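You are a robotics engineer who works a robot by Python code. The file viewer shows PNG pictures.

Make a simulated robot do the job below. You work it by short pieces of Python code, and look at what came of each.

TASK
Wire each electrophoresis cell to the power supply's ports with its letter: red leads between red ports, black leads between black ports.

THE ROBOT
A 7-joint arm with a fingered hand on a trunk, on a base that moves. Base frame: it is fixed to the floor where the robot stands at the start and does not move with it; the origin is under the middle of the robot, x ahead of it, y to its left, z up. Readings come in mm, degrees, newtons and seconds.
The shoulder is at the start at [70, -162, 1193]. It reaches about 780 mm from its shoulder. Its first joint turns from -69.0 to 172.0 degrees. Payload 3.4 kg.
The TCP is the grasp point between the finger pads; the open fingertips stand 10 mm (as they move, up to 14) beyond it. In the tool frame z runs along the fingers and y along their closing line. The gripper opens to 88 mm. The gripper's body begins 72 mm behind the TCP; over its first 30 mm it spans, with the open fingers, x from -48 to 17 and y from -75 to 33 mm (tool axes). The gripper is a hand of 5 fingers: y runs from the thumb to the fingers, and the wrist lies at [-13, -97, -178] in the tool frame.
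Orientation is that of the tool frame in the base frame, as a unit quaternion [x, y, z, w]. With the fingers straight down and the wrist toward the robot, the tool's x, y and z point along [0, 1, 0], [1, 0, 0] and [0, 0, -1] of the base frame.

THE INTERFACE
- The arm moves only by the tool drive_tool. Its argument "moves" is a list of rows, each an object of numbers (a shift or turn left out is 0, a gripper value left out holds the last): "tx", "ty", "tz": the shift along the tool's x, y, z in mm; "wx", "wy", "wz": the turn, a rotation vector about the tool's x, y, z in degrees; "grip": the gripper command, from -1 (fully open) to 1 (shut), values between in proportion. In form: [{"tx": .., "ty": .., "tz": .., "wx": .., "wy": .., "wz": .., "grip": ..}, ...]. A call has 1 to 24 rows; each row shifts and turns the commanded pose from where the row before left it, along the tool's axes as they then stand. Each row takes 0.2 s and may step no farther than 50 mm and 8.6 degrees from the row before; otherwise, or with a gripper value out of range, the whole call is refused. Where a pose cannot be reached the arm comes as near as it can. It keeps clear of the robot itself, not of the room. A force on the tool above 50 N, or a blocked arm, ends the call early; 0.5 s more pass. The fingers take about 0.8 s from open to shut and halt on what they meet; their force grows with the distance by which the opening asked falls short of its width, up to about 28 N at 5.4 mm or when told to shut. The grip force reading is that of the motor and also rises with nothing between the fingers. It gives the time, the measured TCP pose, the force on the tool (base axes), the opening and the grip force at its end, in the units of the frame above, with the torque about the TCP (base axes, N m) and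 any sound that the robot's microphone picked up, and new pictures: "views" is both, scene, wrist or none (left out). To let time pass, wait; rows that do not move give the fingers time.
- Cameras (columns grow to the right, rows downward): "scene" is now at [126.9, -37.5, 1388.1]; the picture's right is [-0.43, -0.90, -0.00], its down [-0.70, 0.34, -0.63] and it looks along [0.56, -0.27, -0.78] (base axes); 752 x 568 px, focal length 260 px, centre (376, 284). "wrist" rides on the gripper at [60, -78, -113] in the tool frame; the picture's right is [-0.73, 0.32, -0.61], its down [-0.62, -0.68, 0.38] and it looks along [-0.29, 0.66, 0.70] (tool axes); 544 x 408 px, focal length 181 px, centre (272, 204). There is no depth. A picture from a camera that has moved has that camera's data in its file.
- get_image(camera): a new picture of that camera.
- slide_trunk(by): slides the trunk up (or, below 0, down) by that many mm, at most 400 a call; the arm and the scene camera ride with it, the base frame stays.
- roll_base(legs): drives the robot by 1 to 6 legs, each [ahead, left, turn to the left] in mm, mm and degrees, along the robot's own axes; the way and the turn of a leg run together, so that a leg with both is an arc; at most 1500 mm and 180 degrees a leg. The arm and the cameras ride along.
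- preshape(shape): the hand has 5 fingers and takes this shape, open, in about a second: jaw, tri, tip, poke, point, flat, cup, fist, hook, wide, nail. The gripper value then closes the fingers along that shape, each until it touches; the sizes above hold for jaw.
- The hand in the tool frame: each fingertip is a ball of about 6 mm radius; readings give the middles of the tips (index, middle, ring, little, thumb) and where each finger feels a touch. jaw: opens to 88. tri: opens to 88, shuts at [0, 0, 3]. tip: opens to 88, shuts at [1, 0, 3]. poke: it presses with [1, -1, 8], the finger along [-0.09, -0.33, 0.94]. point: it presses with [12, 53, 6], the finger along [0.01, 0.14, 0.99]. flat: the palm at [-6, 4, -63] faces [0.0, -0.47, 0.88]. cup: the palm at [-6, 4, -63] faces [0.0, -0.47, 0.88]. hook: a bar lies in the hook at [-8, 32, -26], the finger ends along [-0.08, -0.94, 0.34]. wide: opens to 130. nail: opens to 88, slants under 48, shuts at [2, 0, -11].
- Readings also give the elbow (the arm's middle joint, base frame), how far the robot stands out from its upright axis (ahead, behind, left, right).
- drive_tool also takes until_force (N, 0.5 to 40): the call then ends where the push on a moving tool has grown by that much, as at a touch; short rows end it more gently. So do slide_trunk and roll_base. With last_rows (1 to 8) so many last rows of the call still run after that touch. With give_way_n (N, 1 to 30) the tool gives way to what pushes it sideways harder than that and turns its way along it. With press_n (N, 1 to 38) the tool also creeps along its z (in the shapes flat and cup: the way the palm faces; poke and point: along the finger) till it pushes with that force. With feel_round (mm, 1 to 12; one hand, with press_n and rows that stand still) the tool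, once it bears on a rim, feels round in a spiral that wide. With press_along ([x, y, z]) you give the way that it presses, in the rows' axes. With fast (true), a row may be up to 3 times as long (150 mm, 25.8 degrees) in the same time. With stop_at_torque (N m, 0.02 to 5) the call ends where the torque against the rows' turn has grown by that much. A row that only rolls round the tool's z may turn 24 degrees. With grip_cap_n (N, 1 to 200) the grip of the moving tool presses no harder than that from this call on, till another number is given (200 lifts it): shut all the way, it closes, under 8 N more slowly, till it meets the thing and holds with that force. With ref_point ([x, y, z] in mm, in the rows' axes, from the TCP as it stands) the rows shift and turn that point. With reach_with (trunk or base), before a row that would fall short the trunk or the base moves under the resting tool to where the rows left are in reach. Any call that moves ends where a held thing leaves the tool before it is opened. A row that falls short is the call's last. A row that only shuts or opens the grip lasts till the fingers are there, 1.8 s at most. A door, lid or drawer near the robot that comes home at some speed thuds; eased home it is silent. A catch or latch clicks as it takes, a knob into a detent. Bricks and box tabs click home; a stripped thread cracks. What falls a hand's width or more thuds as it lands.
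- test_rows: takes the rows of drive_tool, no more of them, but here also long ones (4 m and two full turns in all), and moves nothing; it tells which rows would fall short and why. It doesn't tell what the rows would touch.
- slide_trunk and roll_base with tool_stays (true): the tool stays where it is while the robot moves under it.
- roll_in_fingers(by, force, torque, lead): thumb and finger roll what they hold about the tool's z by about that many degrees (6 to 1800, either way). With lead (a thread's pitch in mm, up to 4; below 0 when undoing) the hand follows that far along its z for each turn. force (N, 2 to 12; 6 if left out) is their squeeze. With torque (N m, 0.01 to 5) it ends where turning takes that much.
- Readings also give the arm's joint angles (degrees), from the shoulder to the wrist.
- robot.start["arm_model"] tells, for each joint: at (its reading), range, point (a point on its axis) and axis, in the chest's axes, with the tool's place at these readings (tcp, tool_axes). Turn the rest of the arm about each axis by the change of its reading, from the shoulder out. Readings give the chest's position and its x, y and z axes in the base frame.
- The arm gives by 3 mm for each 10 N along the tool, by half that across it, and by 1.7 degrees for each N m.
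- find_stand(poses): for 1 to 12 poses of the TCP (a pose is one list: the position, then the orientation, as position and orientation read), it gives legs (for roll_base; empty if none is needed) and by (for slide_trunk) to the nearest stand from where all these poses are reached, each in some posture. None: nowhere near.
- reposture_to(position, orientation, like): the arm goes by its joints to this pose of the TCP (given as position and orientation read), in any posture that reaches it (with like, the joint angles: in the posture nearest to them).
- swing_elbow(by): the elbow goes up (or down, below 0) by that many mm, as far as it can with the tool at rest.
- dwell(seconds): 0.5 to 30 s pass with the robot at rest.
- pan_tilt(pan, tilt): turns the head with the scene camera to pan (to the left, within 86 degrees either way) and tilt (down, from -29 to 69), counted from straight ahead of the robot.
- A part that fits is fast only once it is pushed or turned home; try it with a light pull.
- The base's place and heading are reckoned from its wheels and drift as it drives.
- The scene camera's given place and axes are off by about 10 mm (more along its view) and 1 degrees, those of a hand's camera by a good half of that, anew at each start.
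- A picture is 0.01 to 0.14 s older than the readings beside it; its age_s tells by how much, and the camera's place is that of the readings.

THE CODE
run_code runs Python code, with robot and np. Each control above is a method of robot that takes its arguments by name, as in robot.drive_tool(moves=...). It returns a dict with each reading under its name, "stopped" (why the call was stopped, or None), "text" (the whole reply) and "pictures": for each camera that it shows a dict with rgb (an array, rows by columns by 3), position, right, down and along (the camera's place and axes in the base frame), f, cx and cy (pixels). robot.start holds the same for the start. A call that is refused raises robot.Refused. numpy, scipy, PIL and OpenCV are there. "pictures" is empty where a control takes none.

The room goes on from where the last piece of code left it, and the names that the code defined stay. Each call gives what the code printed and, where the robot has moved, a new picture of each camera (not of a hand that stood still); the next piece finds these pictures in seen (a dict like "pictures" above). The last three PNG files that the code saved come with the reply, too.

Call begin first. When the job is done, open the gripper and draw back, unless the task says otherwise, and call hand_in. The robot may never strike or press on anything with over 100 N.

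Request:
begin()

```text
The code runs in /workdir/runs/start0.
clock: 0.0
position: [222.2, 158.9, 1180.5]
orientation: [0.707, 0.708, 0.001, -0.001]
force: [-1.0, -0.1, -0.3]
wrist_torque: [0.03, 0.02, 0.0]
width: 87.7
gripper_force: 0.1
shape: jaw
fingertips: [[4.2, 49.6, 1.6], [-8.6, 50.3, 2.8], [-23.2, 50.3, 0.3], [-35.9, 48.4, -15.5], [0.3, -50.0, 0.8]]
joint angles: [152.2, -9.7, -84.0, 115.4, -66.8, 80.8, -55.4]
elbow: [207.5, -80.5, 1459.4]
trunk travel left (down, up): [-680.0, 260.0]
robot x, y, heading: [-2.5, 1.7, -0.2]
stands out: [286.0, 261.0, 261.0, 261.0]
chest position: [-0.1, -0.7, 1192.9]
chest axes: [[1.0, 0.0, 0.0], [0.0, 1.0, 0.0003], [0.0, -0.0003, 1.0]]
head pan, tilt: [-25.8, 51.2]
at 0 s; pictures: scene, wrist
```

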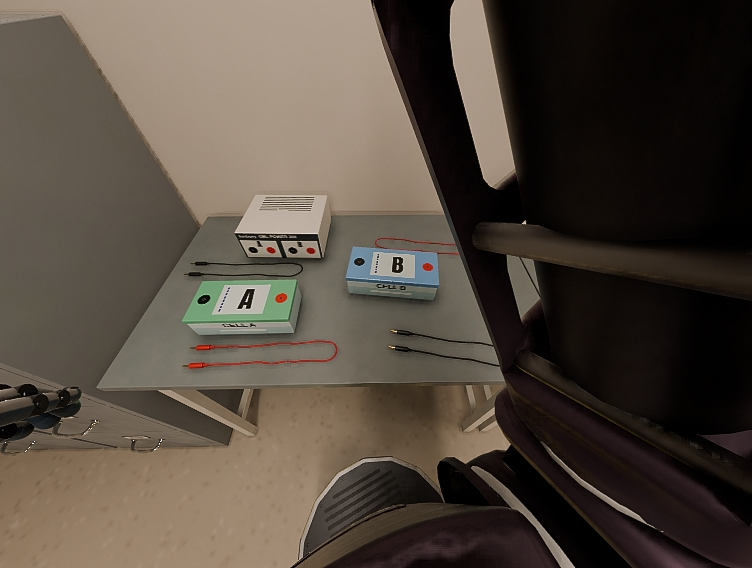

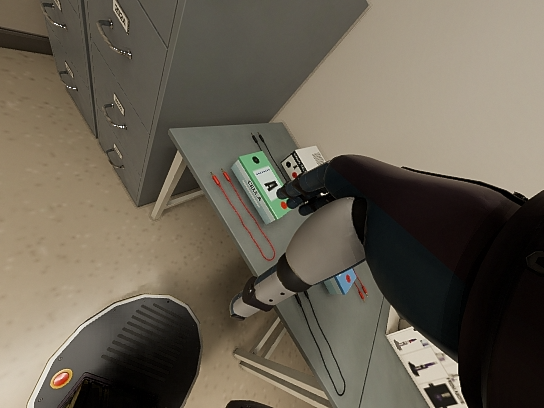

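```python
import json, time
from PIL import Image
S=robot.start
for k,v in S.items():
    if k!='pictures': print(k, v)
for c,p in S['pictures'].items():
    print(c,{k:v for k,v in p.items() if k!='rgb'})
im=Image.fromarray(S['pictures']['scene']['rgb'])
im.crop((150,170,520,400)).resize((1480,920),Image.LANCZOS).save('a.png')
```

```text
stopped None
text clock: 0.0
position: [222.2, 158.9, 1180.5]
orientation: [0.707, 0.708, 0.001, -0.001]
force: [-1.0, -0.1, -0.3]
wrist_torque: [0.03, 0.02, 0.0]
width: 87.7
gripper_force: 0.1
shape: jaw
fingertips: [[4.2, 49.6, 1.6], [-8.6, 50.3, 2.8], [-23.2, 50.3, 0.3], [-35.9, 48.4, -15.5], [0.3, -50.0, 0.8]]
joint angles: [152.2, -9.7, -84.0, 115.4, -66.8, 80.8, -55.4]
elbow: [207.5, -80.5, 1459.4]
trunk travel left (down, up): [-680.0, 260.0]
robot x, y, heading: [-2.5, 1.7, -0.2]
stands out: [286.0, 261.0, 261.0, 261.0]
chest position: [-0.1, -0.7, 1192.9]
chest axes: [[1.0, 0.0, 0.0], [0.0, 1.0, 0.0003], [0.0, -0.0003, 1.0]]
head pan, tilt: [-25.8, 51.2]
clock 0.0
position [222.2, 158.9, 1180.5]
orientation [0.707, 0.708, 0.001, -0.001]
force [-1.0, -0.1, -0.3]
wrist_torque [0.03, 0.02, 0.0]
width 87.7
gripper_force 0.1
shape jaw
fingertips [[4.2, 49.6, 1.6], [-8.6, 50.3, 2.8], [-23.2, 50.3, 0.3], [-35.9, 48.4, -15.5], [0.3, -50.0, 0.8]]
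joint angles [152.2, -9.7, -84.0, 115.4, -66.8, 80.8, -55.4]
elbow [207.5, -80.5, 1459.4]
trunk travel left (down, up) [-680.0, 260.0]
robot x, y, heading [-2.5, 1.7, -0.2]
stands out [286.0, 261.0, 261.0, 261.0]
chest position [-0.1, -0.7, 1192.9]
chest axes [[1.0, 0.0, 0.0], [0.0, 1.0, 0.0003], [0.0, -0.0003, 1.0]]
head pan, tilt [-25.8, 51.2]
arm_model {'at': [152.22, -9.7, -83.97, 115.42, -66.78, 80.78, -55.44], 'range': [[-66.0, 170.0], [-23.0, 147.0], [-147.0, 147.0], [2.0, 144.0], [-164.0, 164.0], [-81.0, 81.0], [-172.0, 172.0]], 'point': [[70.0, -94.7, 0.0], [70.0, -161.3, 0.1], [112.6, -145.6, 80.9], [207.0, -81.2, 266.6], [187.4, 3.1, 249.1], [125.0, 147.4, 166.6], [158.1, 147.4, 122.7]], 'axis': [[0.0, -1.0, 0.0003], [0.8848, -0.0001, -0.466], [0.4594, 0.1688, 0.8721], [-0.8716, -0.1034, 0.4792], [-0.3516, 0.8128, -0.4643], [-0.6575, -0.5675, -0.4956], [0.6014, 0.0008, -0.7989]], 'slides': [False, False, False, False, False, False, False], 'tcp': [221.8, 160.1, -11.2], 'tool_axes': [[-0.0008, 1.0, 0.0004], [1.0, 0.0008, -0.0005], [-0.0005, 0.0004, -1.0]]}
scene {'position': array([ 126.9,  -37.5, 1388.1]), 'right': array([-4.350e-01, -9.004e-01, -3.000e-04]), 'down': array([-0.7014,  0.3391, -0.6269]), 'along': array([ 0.5645, -0.2725, -0.7791]), 'f': 260.1, 'cx': 376.0, 'cy': 284.0, 'age_s': 0.118}
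wrist {'position': array([ 144.7,  217.9, 1295.7]), 'right': array([ 0.3241, -0.7266,  0.6058]), 'down': array([-0.6805, -0.6238, -0.3843]), 'along': array([ 0.6571, -0.2877, -0.6966]), 'f': 180.7, 'cx': 272.0, 'cy': 204.0, 'age_s': 0.109}
at 0 s; pictures: a.png
```

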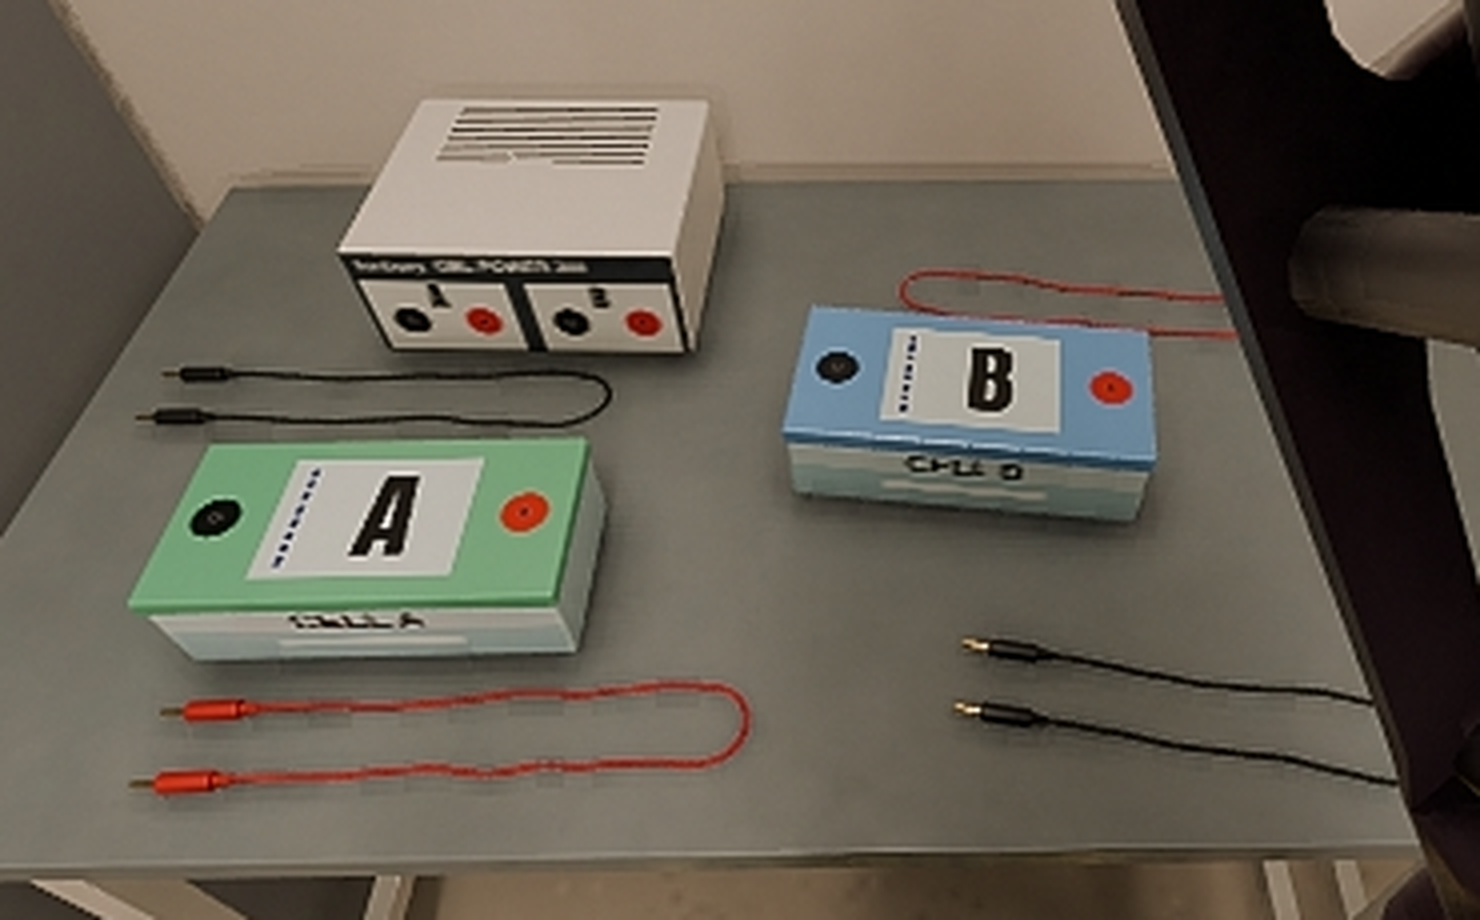

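```python
from scipy.spatial.transform import Rotation as Rot
import cv2
np.set_printoptions(precision=2,suppress=True,linewidth=160)
def ray(p,u,v):
    d=np.array(p['along'])+np.array(p['right'])*(u-p['cx'])/p['f']+np.array(p['down'])*(v-p['cy'])/p['f']
    return np.array(p['position'],float),d/np.linalg.norm(d)
def onz(p,u,v,z):
    o,d=ray(p,u,v); return o+d*(z-o[2])/d[2]
def proj(p,X):
    d=np.array(X,float)-p['position']; z=d@p['along']
    return np.stack([p['cx']+p['f']*(d@p['right'])/z,p['cy']+p['f']*(d@p['down'])/z],-1)
def tri(obs):
    A=np.zeros((3,3));b=np.zeros(3)
    for p,u,v in obs:
        o,d=ray(p,u,v);M=np.eye(3)-np.outer(d,d);A+=M;b+=M@o
    X=np.linalg.solve(A,b)
    return X,[float(np.round(np.linalg.norm(proj(p,X)-[u,v]),1)) for p,u,v in obs]
def crop(p,x0,y0,x1,y1,s=4,name='a.png',grid=True,gain=1.0,pts=None):
    im=Image.fromarray(p['rgb']).crop((x0,y0,x1,y1)).resize(((x1-x0)*s,(y1-y0)*s),Image.BICUBIC)
    a=np.array(im)
    if gain!=1: a=(255*(a/255.)**(1/gain)).astype(np.uint8)
    a=np.ascontiguousarray(a)
    if grid:
        st=10 if s>=6 else 20
        for x in range((x0//st+1)*st,x1,st):
            X=int((x-x0)*s); cv2.line(a,(X,0),(X,8),(255,255,0),1); cv2.putText(a,str(x),(X-12,20),0,0.4,(255,255,0),1)
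        for y in range((y0//st+1)*st,y1,st):
            Y=int((y-y0)*s); cv2.line(a,(0,Y),(8,Y),(255,255,0),1); cv2.putText(a,str(y),(10,Y+4),0,0.4,(255,255,0),1)
    if pts is not None:
        for q in np.atleast_2d(pts):
            cv2.drawMarker(a,(int(round((q[0]-x0)*s)),int(round((q[1]-y0)*s))),(0,255,255),cv2.MARKER_CROSS,9,1)
    if name: Image.fromarray(a).save(name)
    return a
s0=S['pictures']['scene'];w0=S['pictures']['wrist']
crop(w0,150,110,400,330,5,'a.png')
print(tri([(s0,203.8,299.5),(w0,255,159.5)]))
print(tri([(s0,98,388),(w0,168,129)]))
```

```text
(array([631.08, 176.28, 886.55]), [2.0, 1.3])
(array([552.31, 429.19, 810.09]), [2.0, 1.4])
at 0 s; pictures: a.png
```

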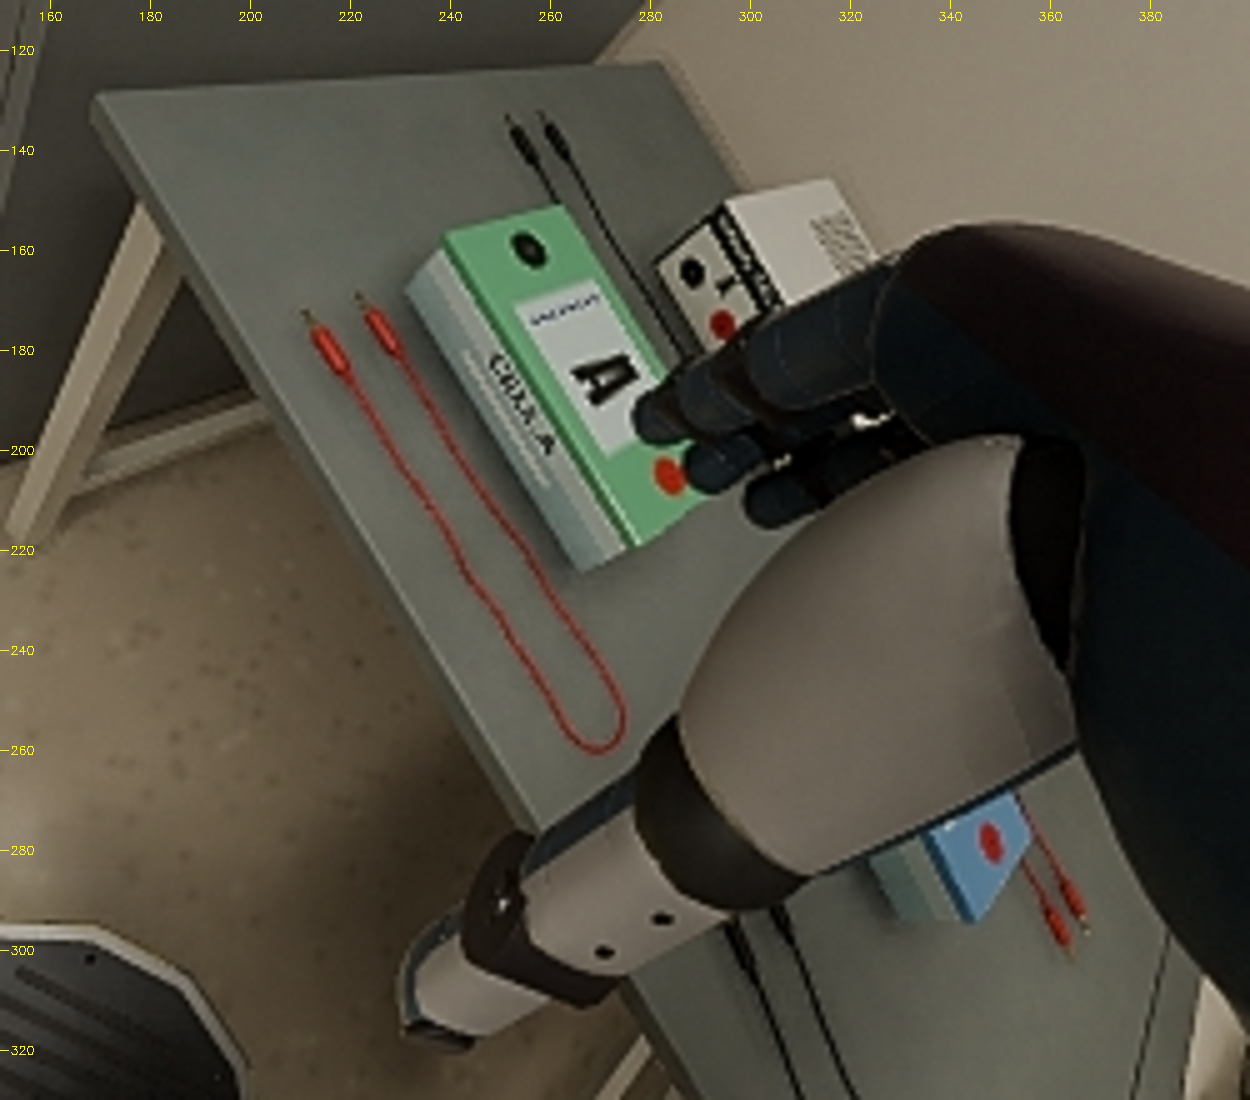

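```python
Z=815
def sc(u,v): return (150+u/4,170+v/4)
pts={'tbl FL':(98,388),'tbl FR':(500,381.5),'tbl BL':sc(232,188),'tbl BR':sc(1170,183),
 'redA1':sc(213,710),'redA2':sc(183,782),'redAloop':sc(747,720),'blkA1':sc(203,374),'blkA2':sc(178,416),'blkAloop':sc(610,395),
 'blkB1':sc(1015,650),'blkB2':sc(1005,713),'redBloop':sc(903,293),'psu FL':sc(390,351),'psu FR':sc(693,351),'cA FL':sc(195,658),'cA FR':sc(578,652),'cB FL':sc(795,493),'cB FR':sc(1138,520)}
for k,(u,v) in pts.items(): print(k,onz(s0,u,v,Z))
print(tri([(s0,*sc(524,512)),(w0,150+670/5,110+476/5)]))
print(tri([(s0,*sc(1110,388)),(w0,150+991/5,110+843/5)]))
print(tri([(s0,*sc(412,320)),(w0,150+692/5,110+272/5)]))
print(tri([(s0,*sc(213,710)),(w0,150+380/5,110+328/5)]))
print(tri([(s0,*sc(183,782)),(w0,150+328/5,110+348/5)]))
print(onz(w0,364,297,Z),onz(w0,343,394,Z))
```

```text
tbl FL [543.87 422.04 815.  ]
tbl FR [ 180.12 -362.2   815.  ]
tbl BL [1079.38  168.31  815.  ]
tbl BR [ 721.12 -589.16  815.  ]
redA1 [546.4  213.58 815.  ]
redA2 [506.59 231.46 815.  ]
redAloop [403.13 -68.4  815.  ]
blkA1 [844.07 204.03 815.  ]
blkA2 [806.47 222.76 815.  ]
blkAloop [689.41 -66.8  815.  ]
blkB1 [ 374.62 -232.79  815.  ]
blkB2 [ 341.06 -206.94  815.  ]
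redBloop [ 694.89 -310.85  815.  ]
psu FL [807.71  73.1  815.  ]
psu FR [ 706.2  -136.88  815.  ]
cA FL [588.1  221.45 815.  ]
cA FR [490.18   9.46 815.  ]
cB FL [ 545.36 -156.29  815.  ]
cB FR [ 423.72 -355.79  815.  ]
(array([552.4 ,   9.45, 890.81]), [2.0, 1.4])
(array([ 487.69, -358.8 ,  887.76]), [1.7, 1.2])
(array([791.07,  47.64, 858.  ]), [2.1, 1.3])
(array([548.99, 214.03, 819.52]), [2.1, 1.5])
(array([506.95, 230.17, 822.35]), [2.0, 1.4])
[ 531.82 -584.98  815.  ] [ 183.11 -467.    815.  ]
at 0 s; pictures: none, as the robot has not moved
```

```python
last={}
def show(r,keys=('stopped','position','force','wrist_torque','width','gripper_force')):
    print({k:r.get(k) for k in keys})
r=robot.pan_tilt(pan=40,tilt=45)
print(r['text'])
ims=[]
for sh in ['tip','nail','tri']:
    r=robot.preshape(shape=sh)
    print(sh,r['fingertips'],r['width'])
    row=[]
    for g in [0,0.4,0.7,1]:
        r=robot.drive_tool(moves=[{'grip':g},{},{}],views='both')
        print(g,r['width'],r['gripper_force'],r['fingertips'])
        if g in(0.4,1): row.append(r['pictures']['wrist']['rgb']);
        if g==0.7: row.append(cv2.resize(r['pictures']['scene']['rgb'],(544,408)))
    ims.append(np.hstack(row))
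    r=robot.drive_tool(moves=[{'grip':-1}])
Image.fromarray(np.vstack(ims)).save('a.png')
print(r['text'])
```

```text
clock: 1.2
position: [222.2, 158.9, 1180.5]
orientation: [0.707, 0.708, 0.001, -0.001]
force: [0.5, 0.3, 0.2]
wrist_torque: [0.01, 0.07, -0.02]
width: 87.7
gripper_force: 0.1
shape: jaw
fingertips: [[4.2, 49.6, 1.6], [-8.6, 50.3, 2.8], [-23.2, 50.3, 0.3], [-35.9, 48.4, -15.5], [0.3, -50.0, 0.8]]
joint angles: [152.2, -9.7, -84.0, 115.4, -66.8, 80.8, -55.4]
elbow: [207.5, -80.5, 1459.4]
trunk travel left (down, up): [-680.0, 260.0]
robot x, y, heading: [-2.5, 1.7, -0.2]
stands out: [286.0, 261.0, 261.0, 261.0]
chest position: [-0.1, -0.7, 1192.9]
chest axes: [[1.0, 0.0, 0.0], [0.0, 1.0, 0.0003], [0.0, -0.0003, 1.0]]
head pan, tilt: [-8.9, 49.6]
cut short: leg 1
tip [[-0.2, 49.6, 2.1], [-6.5, -3.5, -36.8], [-21.1, -5.8, -42.6], [-30.8, -8.0, -47.0], [0.3, -50.0, 0.8]] 88.1
0 43.1 0.0 [[-0.2, 28.0, 3.9], [-7.0, -2.9, -40.3], [-21.7, -5.7, -47.5], [-30.7, -7.5, -53.1], [0.5, -28.2, 3.2]]
0.4 21.7 0.0 [[0.7, 19.0, 4.0], [-7.2, -3.2, -38.5], [-20.3, -6.3, -45.9], [-30.7, -7.5, -53.1], [-0.2, -19.4, 2.8]]
0.7 13.0 0.0 [[0.8, 12.0, 3.3], [-7.2, -3.2, -38.5], [-20.6, -5.5, -47.2], [-30.8, -5.8, -51.9], [-0.5, -13.0, 2.8]]
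1 0.0 28.0 [[5.6, -21.8, -11.2], [-7.9, 0.5, -43.5], [-20.9, -6.1, -50.6], [-29.4, -7.1, -56.7], [-4.6, 13.2, -4.8]]
nail [[1.3, 46.1, 3.0], [-7.5, -3.3, -39.2], [-21.1, -6.9, -47.4], [-30.8, -7.2, -51.5], [-0.7, -50.6, 0.6]] 79.9
0 43.6 0.2 [[0.5, 27.7, -11.5], [-8.2, -3.1, -39.7], [-21.3, -5.4, -46.2], [-30.4, -6.9, -51.9], [-0.1, -27.8, -12.0]]
0.4 26.0 0.1 [[2.2, 19.2, -11.0], [-7.6, -2.6, -39.1], [-21.3, -5.4, -46.2], [-30.4, -6.9, -51.9], [0.5, -18.5, -10.9]]
0.7 12.7 0.1 [[2.6, 12.3, -9.8], [-7.6, -2.6, -39.1], [-21.3, -5.4, -46.2], [-31.0, -6.7, -50.7], [1.6, -13.6, -11.6]]
1 0.4 28.1 [[3.8, 1.9, -10.8], [-8.2, -3.3, -43.6], [-21.1, -6.3, -49.9], [-30.3, -6.5, -53.7], [2.6, -5.2, -11.6]]
tri [[7.7, 49.4, 1.9], [-8.1, 45.7, 3.0], [-21.3, -6.2, -47.4], [-30.5, -7.0, -52.5], [0.2, -50.8, 1.4]] 78.0
0 43.4 0.1 [[6.8, 27.6, 2.5], [-7.0, 27.4, 3.8], [-20.6, -5.7, -46.5], [-30.5, -7.5, -51.6], [0.0, -28.0, 3.5]]
0.4 25.5 0.1 [[8.6, 19.3, 4.0], [-7.1, 19.5, 3.2], [-20.6, -5.7, -46.5], [-30.4, -6.7, -51.3], [0.4, -19.1, 1.6]]
0.7 12.9 0.1 [[6.2, 12.2, 4.0], [-7.7, 11.9, 3.5], [-21.4, -6.5, -47.6], [-31.0, -7.2, -51.9], [-0.5, -12.9, 1.9]]
1 0.0 28.4 [[6.6, -1.2, 2.0], [-7.9, -0.7, 2.2], [-20.7, -6.0, -50.3], [-30.2, -6.6, -55.6], [0.4, 0.4, 0.6]]
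clock: 38.8
position: [222.2, 158.9, 1180.5]
orientation: [0.707, 0.708, 0.001, -0.001]
force: [0.2, 0.0, -0.6]
mean force: [-0.01, -0.06, -0.01]
wrist_torque: [-0.01, -0.01, 0.0]
width: 81.7
gripper_force: 0.0
shape: tri
fingertips: [[7.1, 47.3, 3.2], [-6.5, 50.1, 2.8], [-21.3, -6.0, -45.4], [-30.9, -6.9, -51.6], [-0.5, -49.9, 1.9]]
joint angles: [152.2, -9.7, -84.0, 115.4, -66.8, 80.8, -55.4]
elbow: [207.5, -80.5, 1459.4]
joints allow a turn about the tool's z of: [0.0, -110.0]
trunk travel left (down, up): [-680.0, 260.0]
robot x, y, heading: [-2.5, 1.7, -0.2]
stands out: [286.0, 261.0, 261.0, 261.0]
chest position: [-0.1, -0.7, 1192.9]
chest axes: [[1.0, 0.0, 0.0], [0.0, 1.0, 0.0003], [0.0, -0.0003, 1.0]]
head pan, tilt: [-8.9, 49.6]
at 39 s; pictures: scene, wrist, a.png
```

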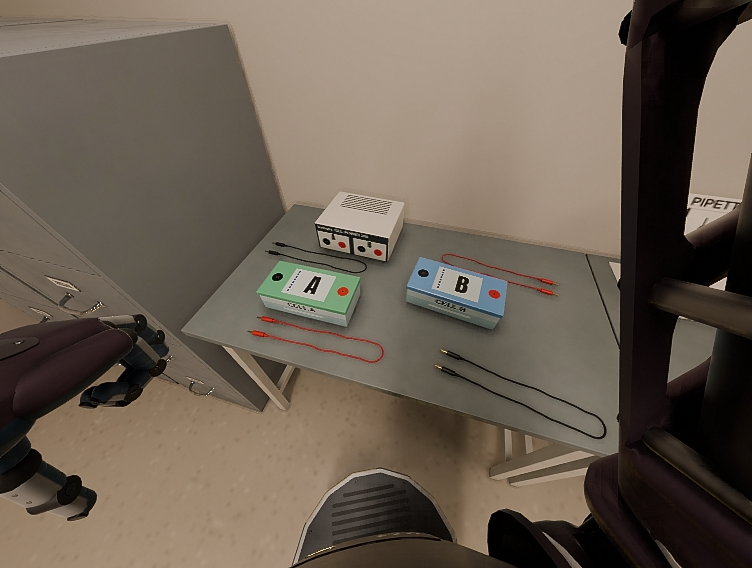

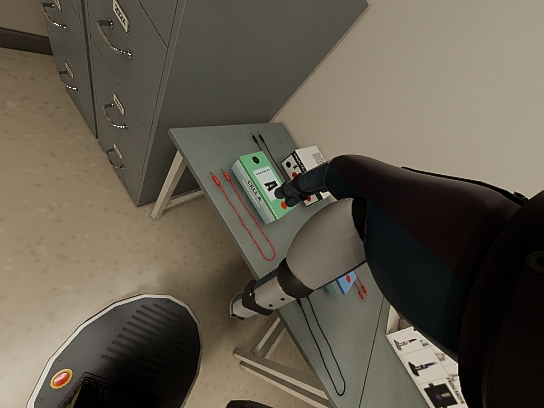

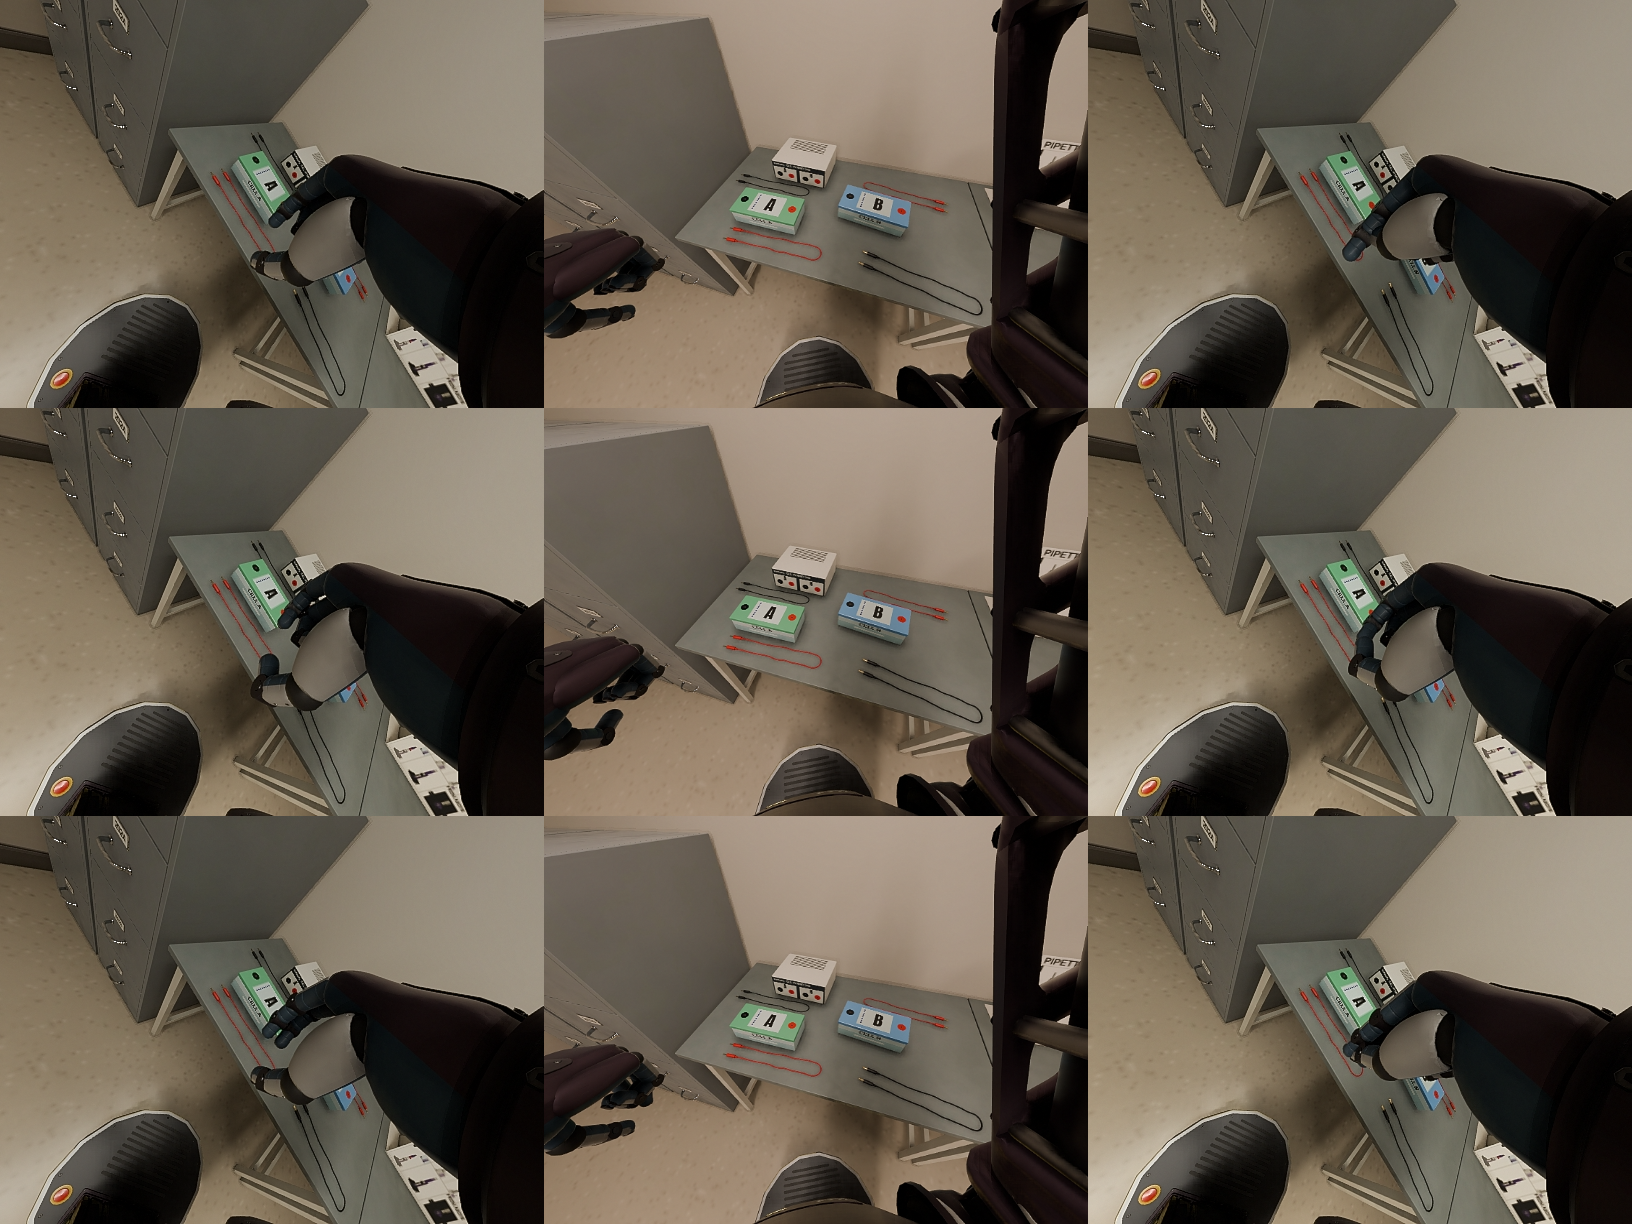

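```python
from scipy.optimize import least_squares
AM=S['arm_model']
Q0=np.array(AM['at']);LO=np.array(AM['range'])[:,0];HI=np.array(AM['range'])[:,1]
AX=np.array(AM['axis']);AX/=np.linalg.norm(AX,axis=1)[:,None];PT=np.array(AM['point'])
TCP0=np.array(AM['tcp']);R0=Rot.from_matrix(np.array(AM['tool_axes']).T).as_matrix()
def rv(a,deg):
    a=np.array(a,float);a=a/np.linalg.norm(a);t=np.radians(deg)
    K=np.array([[0,-a[2],a[1]],[a[2],0,-a[0]],[-a[1],a[0],0]])
    return np.eye(3)+np.sin(t)*K+(1-np.cos(t))*K@K
def fk(q,full=False):
    R=np.eye(3);t=np.zeros(3);P=[]
    for i in range(7):
        P.append(R@PT[i]+t)
        Ri=rv(AX[i],q[i]-Q0[i]); ti=PT[i]-Ri@PT[i]
        t=R@ti+t;R=R@Ri
    if full: return R@TCP0+t,R@R0,P
    return R@TCP0+t,R@R0
def ik(p,R,q0,w=0.02):
    def f(q):
        a,b=fk(q)
        return np.r_[a-p,Rot.from_matrix(R.T@b).as_rotvec()*300,(q-q0)*w]
    s=least_squares(f,np.clip(q0,LO+1,HI-1),bounds=(LO,HI),max_nfev=60)
    return s.x,np.linalg.norm(s.fun[:6])
TH=np.radians(-24.9)
U=np.array([np.cos(TH),np.sin(TH),0]);V=np.array([-np.sin(TH),np.cos(TH),0]);ZZ=np.array([0,0,1.])
TB=np.stack([U,V,ZZ],1)
def T2B(x): return TB@np.array(x,float)
def B2T(x): return TB.T@np.array(x,float)
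cur={}
def upd(r):
    for k,v in r.items():
        if k not in('pictures',): cur[k]=v
    cur['p']=np.array(r['position'],float);cur['R']=Rot.from_quat(r['orientation']).as_matrix()
    return r
upd(r)
print(list(r.keys()))
def chest():
    return np.array(cur['chest position']),np.array(cur['chest axes']).T
def Rdown(yaw):
    # tool z down, tool y (ahead) heading yaw degrees left of table's u
    y=rv(ZZ,yaw)@U; z=-ZZ; x=np.cross(y,z); return np.stack([x,y,z],1)
c,C=chest()
for tgt,yaw in [((300,0,1080),0),((300,-100,1080),30),((350,-200,1050),0)]:
  for q0 in [(20,20,0,90,0,0,0),(40,50,-40,90,0,40,0),(40,50,-40,90,90,-40,-90)]:
    q,e=ik(C.T@(T2B(tgt)-c),C.T@Rdown(yaw),np.array(q0,float))
    print(tgt,yaw,q,round(e,1),fk(q,True)[2][3]+c)
print(fk(np.array([0,0,0,2,0,0,0.]),True))
```

```text
['stopped', 'text', 'clock', 'position', 'orientation', 'force', 'mean force', 'wrist_torque', 'width', 'gripper_force', 'shape', 'fingertips', 'joint angles', 'elbow', "joints allow a turn about the tool's z of", 'trunk travel left (down, up)', 'robot x, y, heading', 'stands out', 'chest position', 'chest axes', 'head pan, tilt', 'pictures']
(300, 0, 1080) 0 [-34.72 -23.   -58.3  144.   -91.39 -81.    27.57] 183.7 [-74.31 -19.04 958.37]
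(300, 0, 1080) 0 [-34.97 147.    62.72 144.   100.39 -81.   123.99] 77.6 [ 236.83 -308.97 1409.02]
(300, 0, 1080) 0 [-34.96 147.    62.72 144.   100.39 -81.   123.99] 77.6 [ 236.81 -308.97 1409.03]
(300, -100, 1080) 30 [ 47.07 121.92 -29.85 144.   111.32 -55.37  28.4 ] 97.6 [ -23.99 -431.63 1314.05]
(300, -100, 1080) 30 [ 45.3  123.62 -29.45 144.   112.18 -53.3   27.38] 97.6 [ -25.87 -426.92 1322.65]
(300, -100, 1080) 30 [ 45.08 123.86 -29.42 144.   112.31 -53.03  27.22] 97.6 [ -26.15 -426.25 1323.8 ]
(350, -200, 1050) 0 [-66.    53.56  87.61 144.    77.79 -81.    40.  ] 67.7 [ -76.44 -427.35 1126.6 ]
(350, -200, 1050) 0 [ 25.61 147.   -55.43 144.    80.99 -17.93  57.93] 63.6 [ -21.92 -349.86 1421.94]
(350, -200, 1050) 0 [ 25.66 147.   -55.43 144.    81.11 -17.97  57.81] 63.6 [ -22.13 -349.86 1421.86]
(array([  56.56, -148.84, -772.03]), array([[-0.  ,  0.82, -0.57],
       [ 1.  , -0.  , -0.  ],
       [-0.  , -0.57, -0.82]]), [array([ 70. , -94.7,   0. ]), array([  70.04, -161.3 ,   -0.05]), array([  70.01, -161.27,  -92.73]), array([  98.49, -161.36, -308.91]), array([  72.84, -161.36, -393.4 ]), array([  79.11, -161.41, -570.83]), array([  81.09, -161.41, -625.78])])
at 39 s; pictures: none, as the robot has not moved
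```

```python
r=upd(robot.roll_base(legs=[[0,0,-24.7],[0,230,0]]))
print(r['text'])
```

```text
clock: 44.1
position: [356.8, 255.4, 1182.4]
orientation: [0.837, 0.547, 0.001, -0.001]
force: [0.0, -0.1, -0.6]
wrist_torque: [0.01, 0.01, 0.02]
width: 81.6
gripper_force: 0.1
shape: tri
fingertips: [[7.1, 47.3, 3.2], [-6.5, 50.1, 2.8], [-21.3, -6.0, -45.4], [-30.9, -6.9, -51.6], [-0.5, -49.9, 1.9]]
joint angles: [152.2, -9.7, -84.0, 115.4, -66.8, 80.8, -55.5]
elbow: [245.1, 44.3, 1461.1]
trunk travel left (down, up): [-680.0, 260.0]
robot x, y, heading: [92.7, 199.7, -24.0]
stands out: [286.0, 261.0, 261.0, 261.0]
chest position: [89.3, 199.0, 1193.2]
chest axes: [[0.9152, -0.4029, 0.0], [0.4029, 0.9152, 0.0018], [-0.0007, -0.0016, 1.0]]
head pan, tilt: [-8.9, 49.6]
at 44 s; pictures: scene, wrist
```

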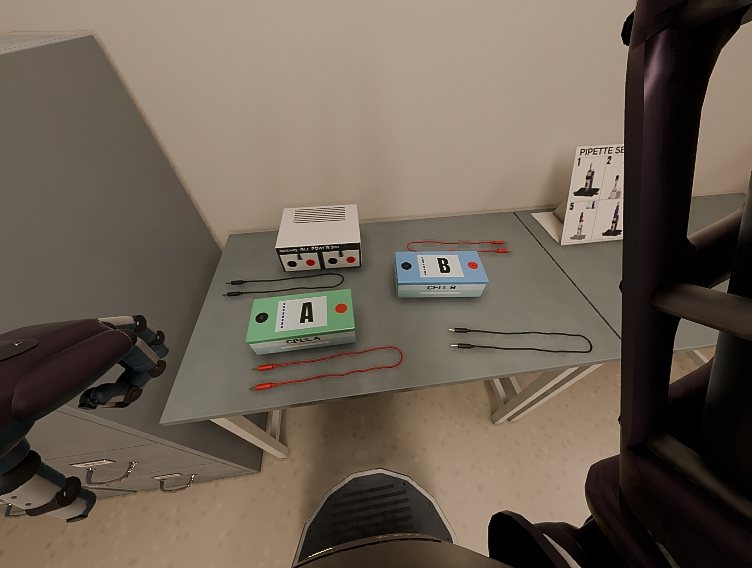

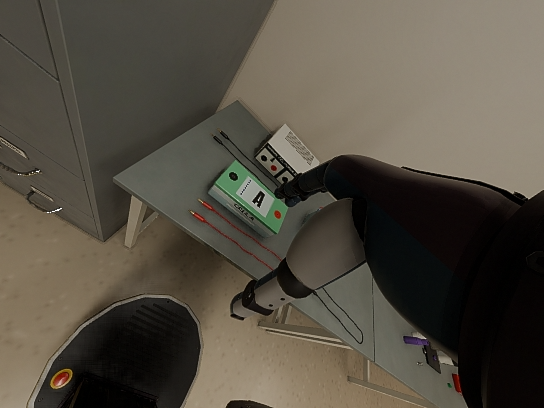

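```python
s1=seen['scene'];w1=seen['wrist']
def Rplug(a,yv,theta,s=1):
    # plug axis a (world), tool y = yv; plug lies in the tool's xz plane at theta from z
    a=np.array(a,float);a/=np.linalg.norm(a);y=np.array(yv,float);y=y-a*(a@y);y/=np.linalg.norm(y)
    t=np.radians(theta)*s; b=np.cross(y,a)
    z=np.cos(t)*a-np.sin(t)*b; x=np.cross(y,z)
    return np.stack([x,y,z],1)
def stand(u,v,h,z): return T2B((u,v,z)),rv(ZZ,h)@TB
rng=np.random.default_rng(0)
def sols(p,R,st=None,n=10):
    c,C=st if st is not None else chest()
    out=[]
    for i in range(n):
        q0=np.array([rng.uniform(0,90),rng.uniform(0,80),rng.uniform(-70,70),rng.uniform(40,110),rng.uniform(-120,120),rng.uniform(-60,60),rng.uniform(-120,120)])
        q,e=ik(C.T@(p-c),C.T@R,q0,0.005)
        if e<1: out.append((round(float(np.min(np.minimum(q-LO,HI-q))),0),q.round(0),B2T(C@fk(q,True)[2][3]+c).round(0)))
    out.sort(key=lambda t:-t[0]);return out
st=stand(90,280,0,1193)
for name,p,R in [('pick redA',(400,423,822),Rplug(V,U,60)),('pick blkA',(680,540,822),Rplug(V,U,60)),('psu',(680,376,858),Rplug(U,-V,60)),('psu2',(680,200,858),Rplug(U,-V,60)),
   ('cellA k',(498,425,910),Rplug(-ZZ,U,60)),('cellA k',(498,425,910),Rplug(-ZZ,V,60)),('cellA k',(498,425,910),Rplug(-ZZ,U+V,60)),('cellA r',(498,241,910),Rplug(-ZZ,U+V,60)),('cellA r',(498,241,910),Rplug(-ZZ,V,60))]:
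    o=sols(T2B(p),R,st)
    print(name,len(o));
    for k in o[:3]: print('   ',*k)
```

```text
pick redA 5
    11.0 [-20. -12. -38. 120. -17. -64.  37.] [ 81. 200. 904.]
    0.0 [  -2.    5.  -56.  121.  164.   72. -115.] [165. 117. 883.]
    0.0 [-28. -23. -31. 120. -16. -60.  20.] [ 53. 253. 935.]
pick blkA 0
psu 0
psu2 2
    0.0 [  89.    3. -132.   73. -115.   81.    3.] [ 469.  124. 1169.]
    0.0 [  89.    3. -133.   73. -114.   81.    3.] [ 469.  125. 1170.]
cellA k 0
cellA k 5
    21.0 [ 12.   4. -57. 120. -10. -60. -48.] [242. 119. 894.]
    20.0 [  3.  -3. -48. 120.  -7. -58. -64.] [195. 155. 887.]
    20.0 [ 18.   8. -63. 120. -11. -61. -39.] [269. 102. 903.]
cellA k 9
    2.0 [  5. -21. -59.  97. -63. -78. -18.] [197. 252. 915.]
    1.0 [  4. -22. -58.  97. -64. -77. -18.] [192. 255. 916.]
    1.0 [  6. -20. -60.  97. -62. -80. -17.] [203. 249. 915.]
cellA r 9
    13.0 [-15. -10. -33. 131. -45. -60. -48.] [106. 188. 896.]
    13.0 [-11.  -5. -36. 131. -45. -65. -41.] [124. 160. 888.]
    13.0 [-13.  -8. -34. 131. -45. -62. -45.] [112. 178. 892.]
cellA r 8
    7.0 [ 46.  53. -90. 137. -15. -47.   2.] [ 310. -112. 1050.]
    7.0 [ 20.  49. -60. 137.  -1. -44. -24.] [251. -98. 991.]
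    7.0 [ -13.   -2.   -5.  137. -146.   68.   76.] [119. 132. 886.]
at 44 s; pictures: none, as the robot has not moved
```

```python
def fkj(q):
    R=np.eye(3);t=np.zeros(3);P=[];A=[]
    for i in range(7):
        P.append(R@PT[i]+t);A.append(R@AX[i])
        Ri=rv(AX[i],q[i]-Q0[i]); ti=PT[i]-Ri@PT[i]
        t=R@ti+t;R=R@Ri
    return R@TCP0+t,R@R0,np.array(P),np.array(A)
def rotvec(R):
    return cv2.Rodrigues(np.ascontiguousarray(R))[0].ravel()
MID=(LO+HI)/2;HALF=(HI-LO)/2
def ik2(p,R,q0,it=40,center=0.0):
    q=np.array(q0,float)
    for k in range(it):
        a,b,P,A=fkj(q)
        e=np.r_[p-a,200*rotvec(R@b.T)]
        J=np.vstack([np.cross(A,a-P).T,200*A.T])
        Ji=J.T@np.linalg.inv(J@J.T+np.eye(6)*25)
        dq=np.degrees(Ji@e)
        if center and k<it-6:
            g=np.exp(-(q-LO)/12)-np.exp(-(HI-q)/12)
            dq+=(np.eye(7)-Ji@J)@(g*center)
        m=np.abs(dq).max()
        if m>25: dq*=25/m
        q=np.clip(q+dq,LO,HI)
        if m<0.02: break
    a,b,P,A=fkj(q)
    return q,np.linalg.norm(np.r_[p-a,200*rotvec(R@b.T)]),P
SEEDS=[(40,30,-40,80,0,-30,0),(50,60,-70,80,60,-30,-60),(40,20,-30,80,-70,-30,60),(40,30,-40,80,100,40,-100),(40,30,-40,80,-100,40,100)]
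def sols(p,R,st=None,seeds=SEEDS):
    c,C=st if st is not None else chest()
    out=[]
    for q0 in seeds:
        q,e,P=ik2(C.T@(p-c),C.T@R,q0,center=20)
        if e<1.5: out.append((round(float(np.min(np.minimum(q-LO,HI-q))),0),q.round(0),B2T(C@P[3]+c).round(0)))
    out.sort(key=lambda t:-t[0]);return out
c,C=chest()
for dz in (0,100,200):
  for name,p,R in [('view',(480,200,1020),Rplug(V,U,60)),('view',(480,250,1000),Rplug(V,U,90)),('view',(480,250,1000),Rplug(V-0.5*U,U+.5*V,60))]:
    o=sols(T2B(p),R,(c+[0,0,dz],C))
    print(dz,name,len(o));
    for k in o[:3]: print('   ',*k)
```

```text
0 view 3
    19.0 [ 84.  48. -88. 125.  49. -59.  98.] [ 300. -149. 1170.]
    19.0 [ 85.  48. -90. 125.  49. -58.  99.] [ 300. -149. 1173.]
    19.0 [ 83.  48. -87. 125.  49. -59.  98.] [ 300. -149. 1167.]
0 view 1
    19.0 [ 118.   13. -125.  114.   64.  -62.  112.] [ 350.   19. 1321.]
0 view 3
    32.0 [ 75.  41. -79. 110.  71. -49.  56.] [ 319. -116. 1131.]
    30.0 [ 73.  40. -77. 110.  70. -51.  55.] [ 318. -115. 1125.]
    30.0 [ 72.  40. -76. 110.  70. -51.  55.] [ 318. -115. 1121.]
100 view 3
    22.0 [ 53.  45. -71. 119.  34. -59.  88.] [ 270. -137. 1158.]
    20.0 [ 49.  44. -66. 119.  34. -61.  84.] [ 264. -133. 1144.]
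    20.0 [ 49.  44. -65. 119.  34. -61.  84.] [ 263. -132. 1142.]
100 view 1
    15.0 [ 100.   12. -126.  109.   47.  -66.  117.] [ 377.   21. 1327.]
100 view 3
    34.0 [ 55.  37. -71. 103.  60. -47.  47.] [ 293. -102. 1148.]
    31.0 [ 51.  36. -66. 103.  60. -50.  44.] [ 287.  -97. 1135.]
    31.0 [ 50.  36. -65. 103.  59. -50.  44.] [ 286.  -97. 1133.]
200 view 3
    29.0 [ 28.  36. -54. 107.  25. -52.  71.] [ 214. -101. 1169.]
    25.0 [ 20.  30. -41. 107.  25. -56.  58.] [ 190.  -75. 1140.]
    25.0 [ 21.  30. -42. 107.  25. -56.  59.] [ 192.  -78. 1142.]
200 view 3
    3.0 [  11.  -12.  -23.   98.  159.   78. -158.] [ 152.  136. 1104.]
    2.0 [ 12. -11. -24.  98. -20. -79.  23.] [ 156.  129. 1103.]
    2.0 [ 12. -11. -24.  98. -20. -79.  23.] [ 156.  129. 1103.]
200 view 5
    41.0 [ 40.  31. -65.  90.  58. -40.  31.] [ 262.  -73. 1187.]
    38.0 [ 36.  29. -58.  90.  57. -43.  28.] [ 252.  -66. 1174.]
    36.0 [ 35.  28. -56.  90.  56. -45.  26.] [ 248.  -62. 1169.]
at 44 s; pictures: none, as the robot has not moved
```

```python
r=upd(robot.slide_trunk(by=100))
c,C=chest()
qa=np.array(cur['joint angles']);
pT=T2B((470,200,1090));RT=Rplug(V-0.5*U,U+.5*V,60)
o=sols(pT,RT);print(o[:2])
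qb=o[0][1]
for t in np.linspace(0,1,8):
    a,b,P,A=fkj(qa+(qb-qa)*t);print(B2T(C@a+c),B2T(C@P[3]+c),B2T(C@P[5]+c))
```

```text
[(30.0, array([ 66.,  49., -71., 114.,  74., -51.,  47.]), array([ 283., -150., 1212.])), (30.0, array([ 69.,  49., -74., 114.,  75., -49.,  48.]), array([ 285., -152., 1221.]))]
[ 216.13  384.75 1281.5 ] [ 206.27  142.95 1559.07] [ 119.64  369.94 1459.3 ]
[ 149.37  411.42 1294.45] [ 265.49   99.45 1530.71] [ 176.01  341.75 1483.07]
[ 138.44  440.29 1371.68] [ 313.49   54.95 1485.35] [ 240.32  307.19 1485.92]
[ 216.91  448.9  1447.82] [ 345.08   10.3  1427.93] [ 304.56  266.93 1466.44]
[ 353.3   422.6  1453.78] [ 357.14  -33.57 1364.84] [ 360.85  221.77 1426.24]
[ 474.81  362.2  1366.58] [ 349.01  -75.71 1303.21] [ 402.49  172.71 1369.62]
[ 517.91  281.72 1221.66] [ 322.61 -115.19 1249.87] [ 424.85  120.86 1302.96]
[ 466.18  199.27 1084.88] [ 282.14 -151.05 1210.56] [ 426.     67.47 1233.74]
at 48 s; pictures: scene, wrist
```

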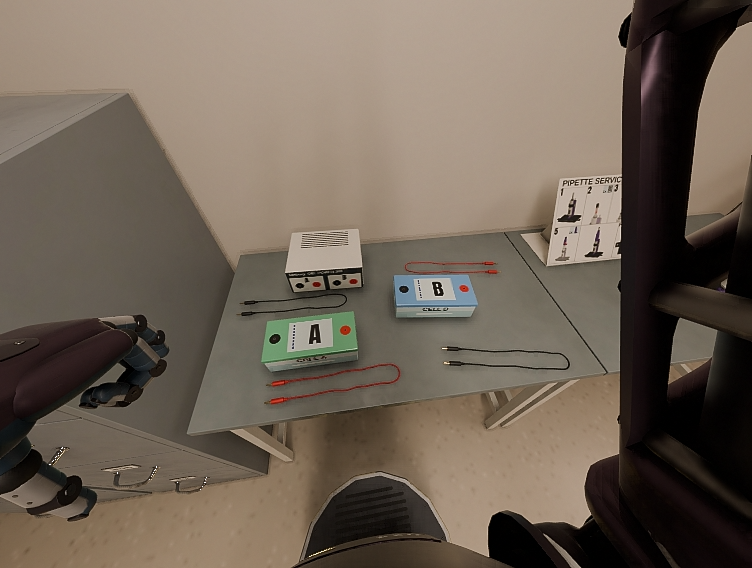

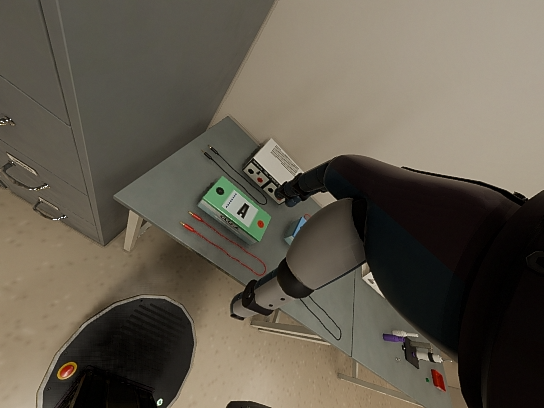

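```python
def quat(R): return Rot.from_matrix(R).as_quat().tolist()
try:
    r=upd(robot.reposture_to(position=pT.tolist(),orientation=quat(RT),like=qb.tolist()))
    print(r['text'])
except robot.Refused as e: print(e)
```

```text
clock: 54.1
position: [509.7, -16.2, 1090.2]
orientation: [0.673, 0.693, 0.182, -0.186]
force: [0.0, 0.0, -0.7]
wrist_torque: [-0.01, 0.0, 0.01]
width: 81.6
gripper_force: 0.0
shape: tri
fingertips: [[7.1, 47.3, 3.2], [-6.5, 50.1, 2.8], [-21.3, -6.0, -45.4], [-30.9, -6.9, -51.6], [-0.5, -49.9, 1.9]]
joint angles: [65.8, 48.5, -69.9, 113.9, 73.5, -51.4, 47.3]
elbow: [195.8, -258.3, 1210.7]
trunk travel left (down, up): [-780.0, 160.0]
robot x, y, heading: [92.7, 199.8, -24.0]
stands out: [543.0, 261.0, 261.0, 447.0]
chest position: [90.1, 199.0, 1294.0]
chest axes: [[0.9153, -0.4029, -0.0008], [0.4029, 0.9153, 0.0017], [0.0, -0.0018, 1.0]]
head pan, tilt: [-8.9, 49.6]
at 54 s; pictures: scene, wrist
```

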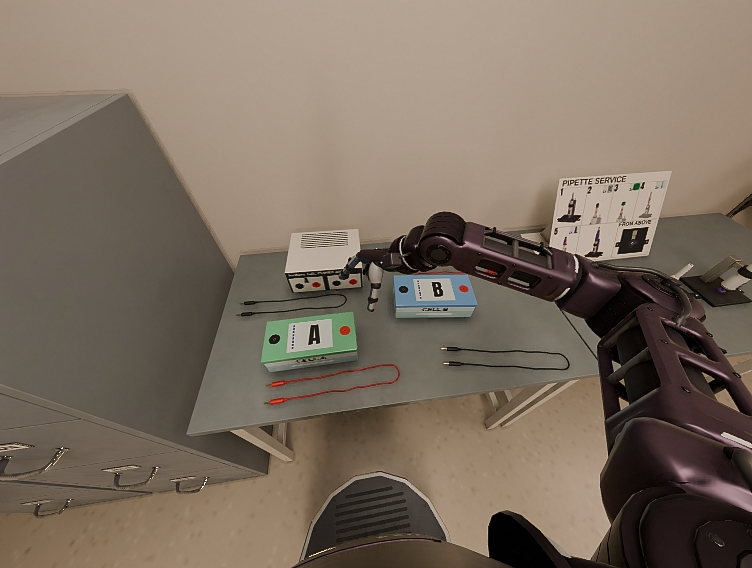

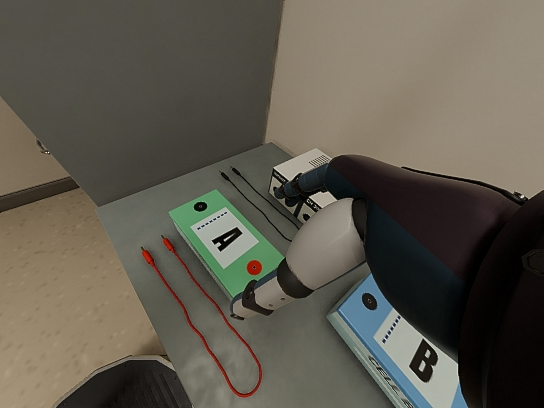

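```python
s2=seen['scene'];w2=seen['wrist']
camT=np.array([60,-78,-113.])
crop(s2,320,190,500,330,6,'a.png',gain=1.4,pts=proj(s2,np.array([cur['p'],cur['p']+cur['R']@camT])))
def best(pT_,Rs,st):
    b=(-1,None,None,None)
    for lab,R in Rs:
        for m,q,el in sols(T2B(pT_),R,st,SEEDS[:3]):
            if el[2]>980 and m>b[0]: b=(m,lab,q,el)
    return b
th=60
psuR=[(ro,Rplug(U,rv(U,-ro)@(-V),th)) for ro in (0,-20)]
print([(ro,B2T(R[:,1])) for ro,R in psuR])
cellR=[(ya,Rplug(-ZZ,rv(ZZ,ya)@U,th)) for ya in (45,90,135)]
t0=time.time()
for u,v,h,z in [(100,300,0,1293),(100,300,30,1293),(100,300,60,1293),(100,300,30,1193),(100,300,60,1193),(100,300,45,1380),(100,200,45,1293)]:
    st=stand(u,v,h,z)
    print((u,v,h,z),[best(p,Rs,st)[:2] for p,Rs in [((400,423,822),[(0,Rplug(V,U,th))]),((680,540,822),[(0,Rplug(V,U,th))]),((680,376,858),psuR),((680,200,858),psuR),((498,425,910),cellR),((498,241,910),cellR)]])
print(time.time()-t0)
```

```text
[(0, array([-0., -1.,  0.])), (-20, array([-0.  , -0.94, -0.34]))]
(100, 300, 0, 1293) [(30.0, 0), (-1, None), (3.0, -20), (7.0, 0), (47.0, 135), (44.0, 135)]
(100, 300, 30, 1293) [(28.0, 0), (33.0, 0), (15.0, -20), (15.0, -20), (31.0, 135), (35.0, 135)]
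(100, 300, 60, 1293) [(22.0, 0), (39.0, 0), (14.0, -20), (29.0, -20), (25.0, 135), (12.0, 45)]
(100, 300, 30, 1193) [(-1, None), (-1, None), (10.0, -20), (9.0, -20), (13.0, 135), (18.0, 135)]
(100, 300, 60, 1193) [(-1, None), (-1, None), (7.0, -20), (25.0, -20), (6.0, 135), (11.0, 135)]
(100, 300, 45, 1380) [(36.0, 0), (35.0, 0), (22.0, -20), (24.0, -20), (47.0, 135), (34.0, 135)]
(100, 200, 45, 1293) [(25.0, 0), (32.0, 0), (14.0, -20), (14.0, -20), (31.0, 135), (21.0, 135)]
6.852441072463989
at 54 s; pictures: a.png
```

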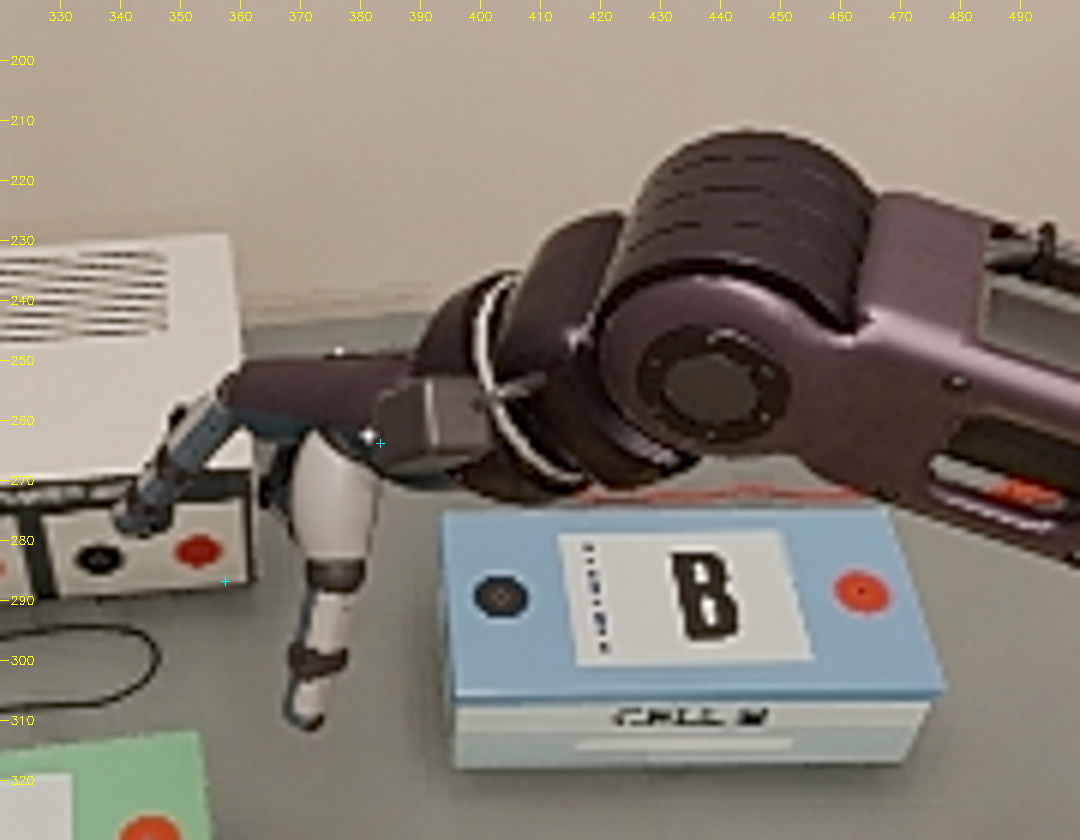

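```python
crop(s2,160,380,580,568,3,'a.png',gain=1.3)
for n,(u,v,z) in {'leg L foot':(292,461,0),'cab corner':(269,474,0),'leg R foot':(488,428,0),'tblFL':(188,433,815),'tblFR':(607,373,815),'tblBL':(241,254,815),'tblBR':(505,233,815)}.items(): print(n,B2T(onz(s2,u,v,z)))
print(B2T(cur['chest position']))
X,e=tri([(s1,93,31),(s2,127,94)]);print(B2T(X),e)
```

```text
leg L foot [346.13 585.11   0.  ]
cab corner [309.38 687.34   0.  ]
leg R foot [ 353.96 -397.94    0.  ]
tblFL [317.02 619.23 815.  ]
tblFR [ 315.01 -431.04  815.  ]
tblBL [919.76 617.1  815.  ]
tblBR [ 901.99 -427.5   815.  ]
[  -2.06  218.44 1294.  ]
[ 898.41  659.77 1324.38] [1.5, 1.2]
at 54 s; pictures: a.png
```

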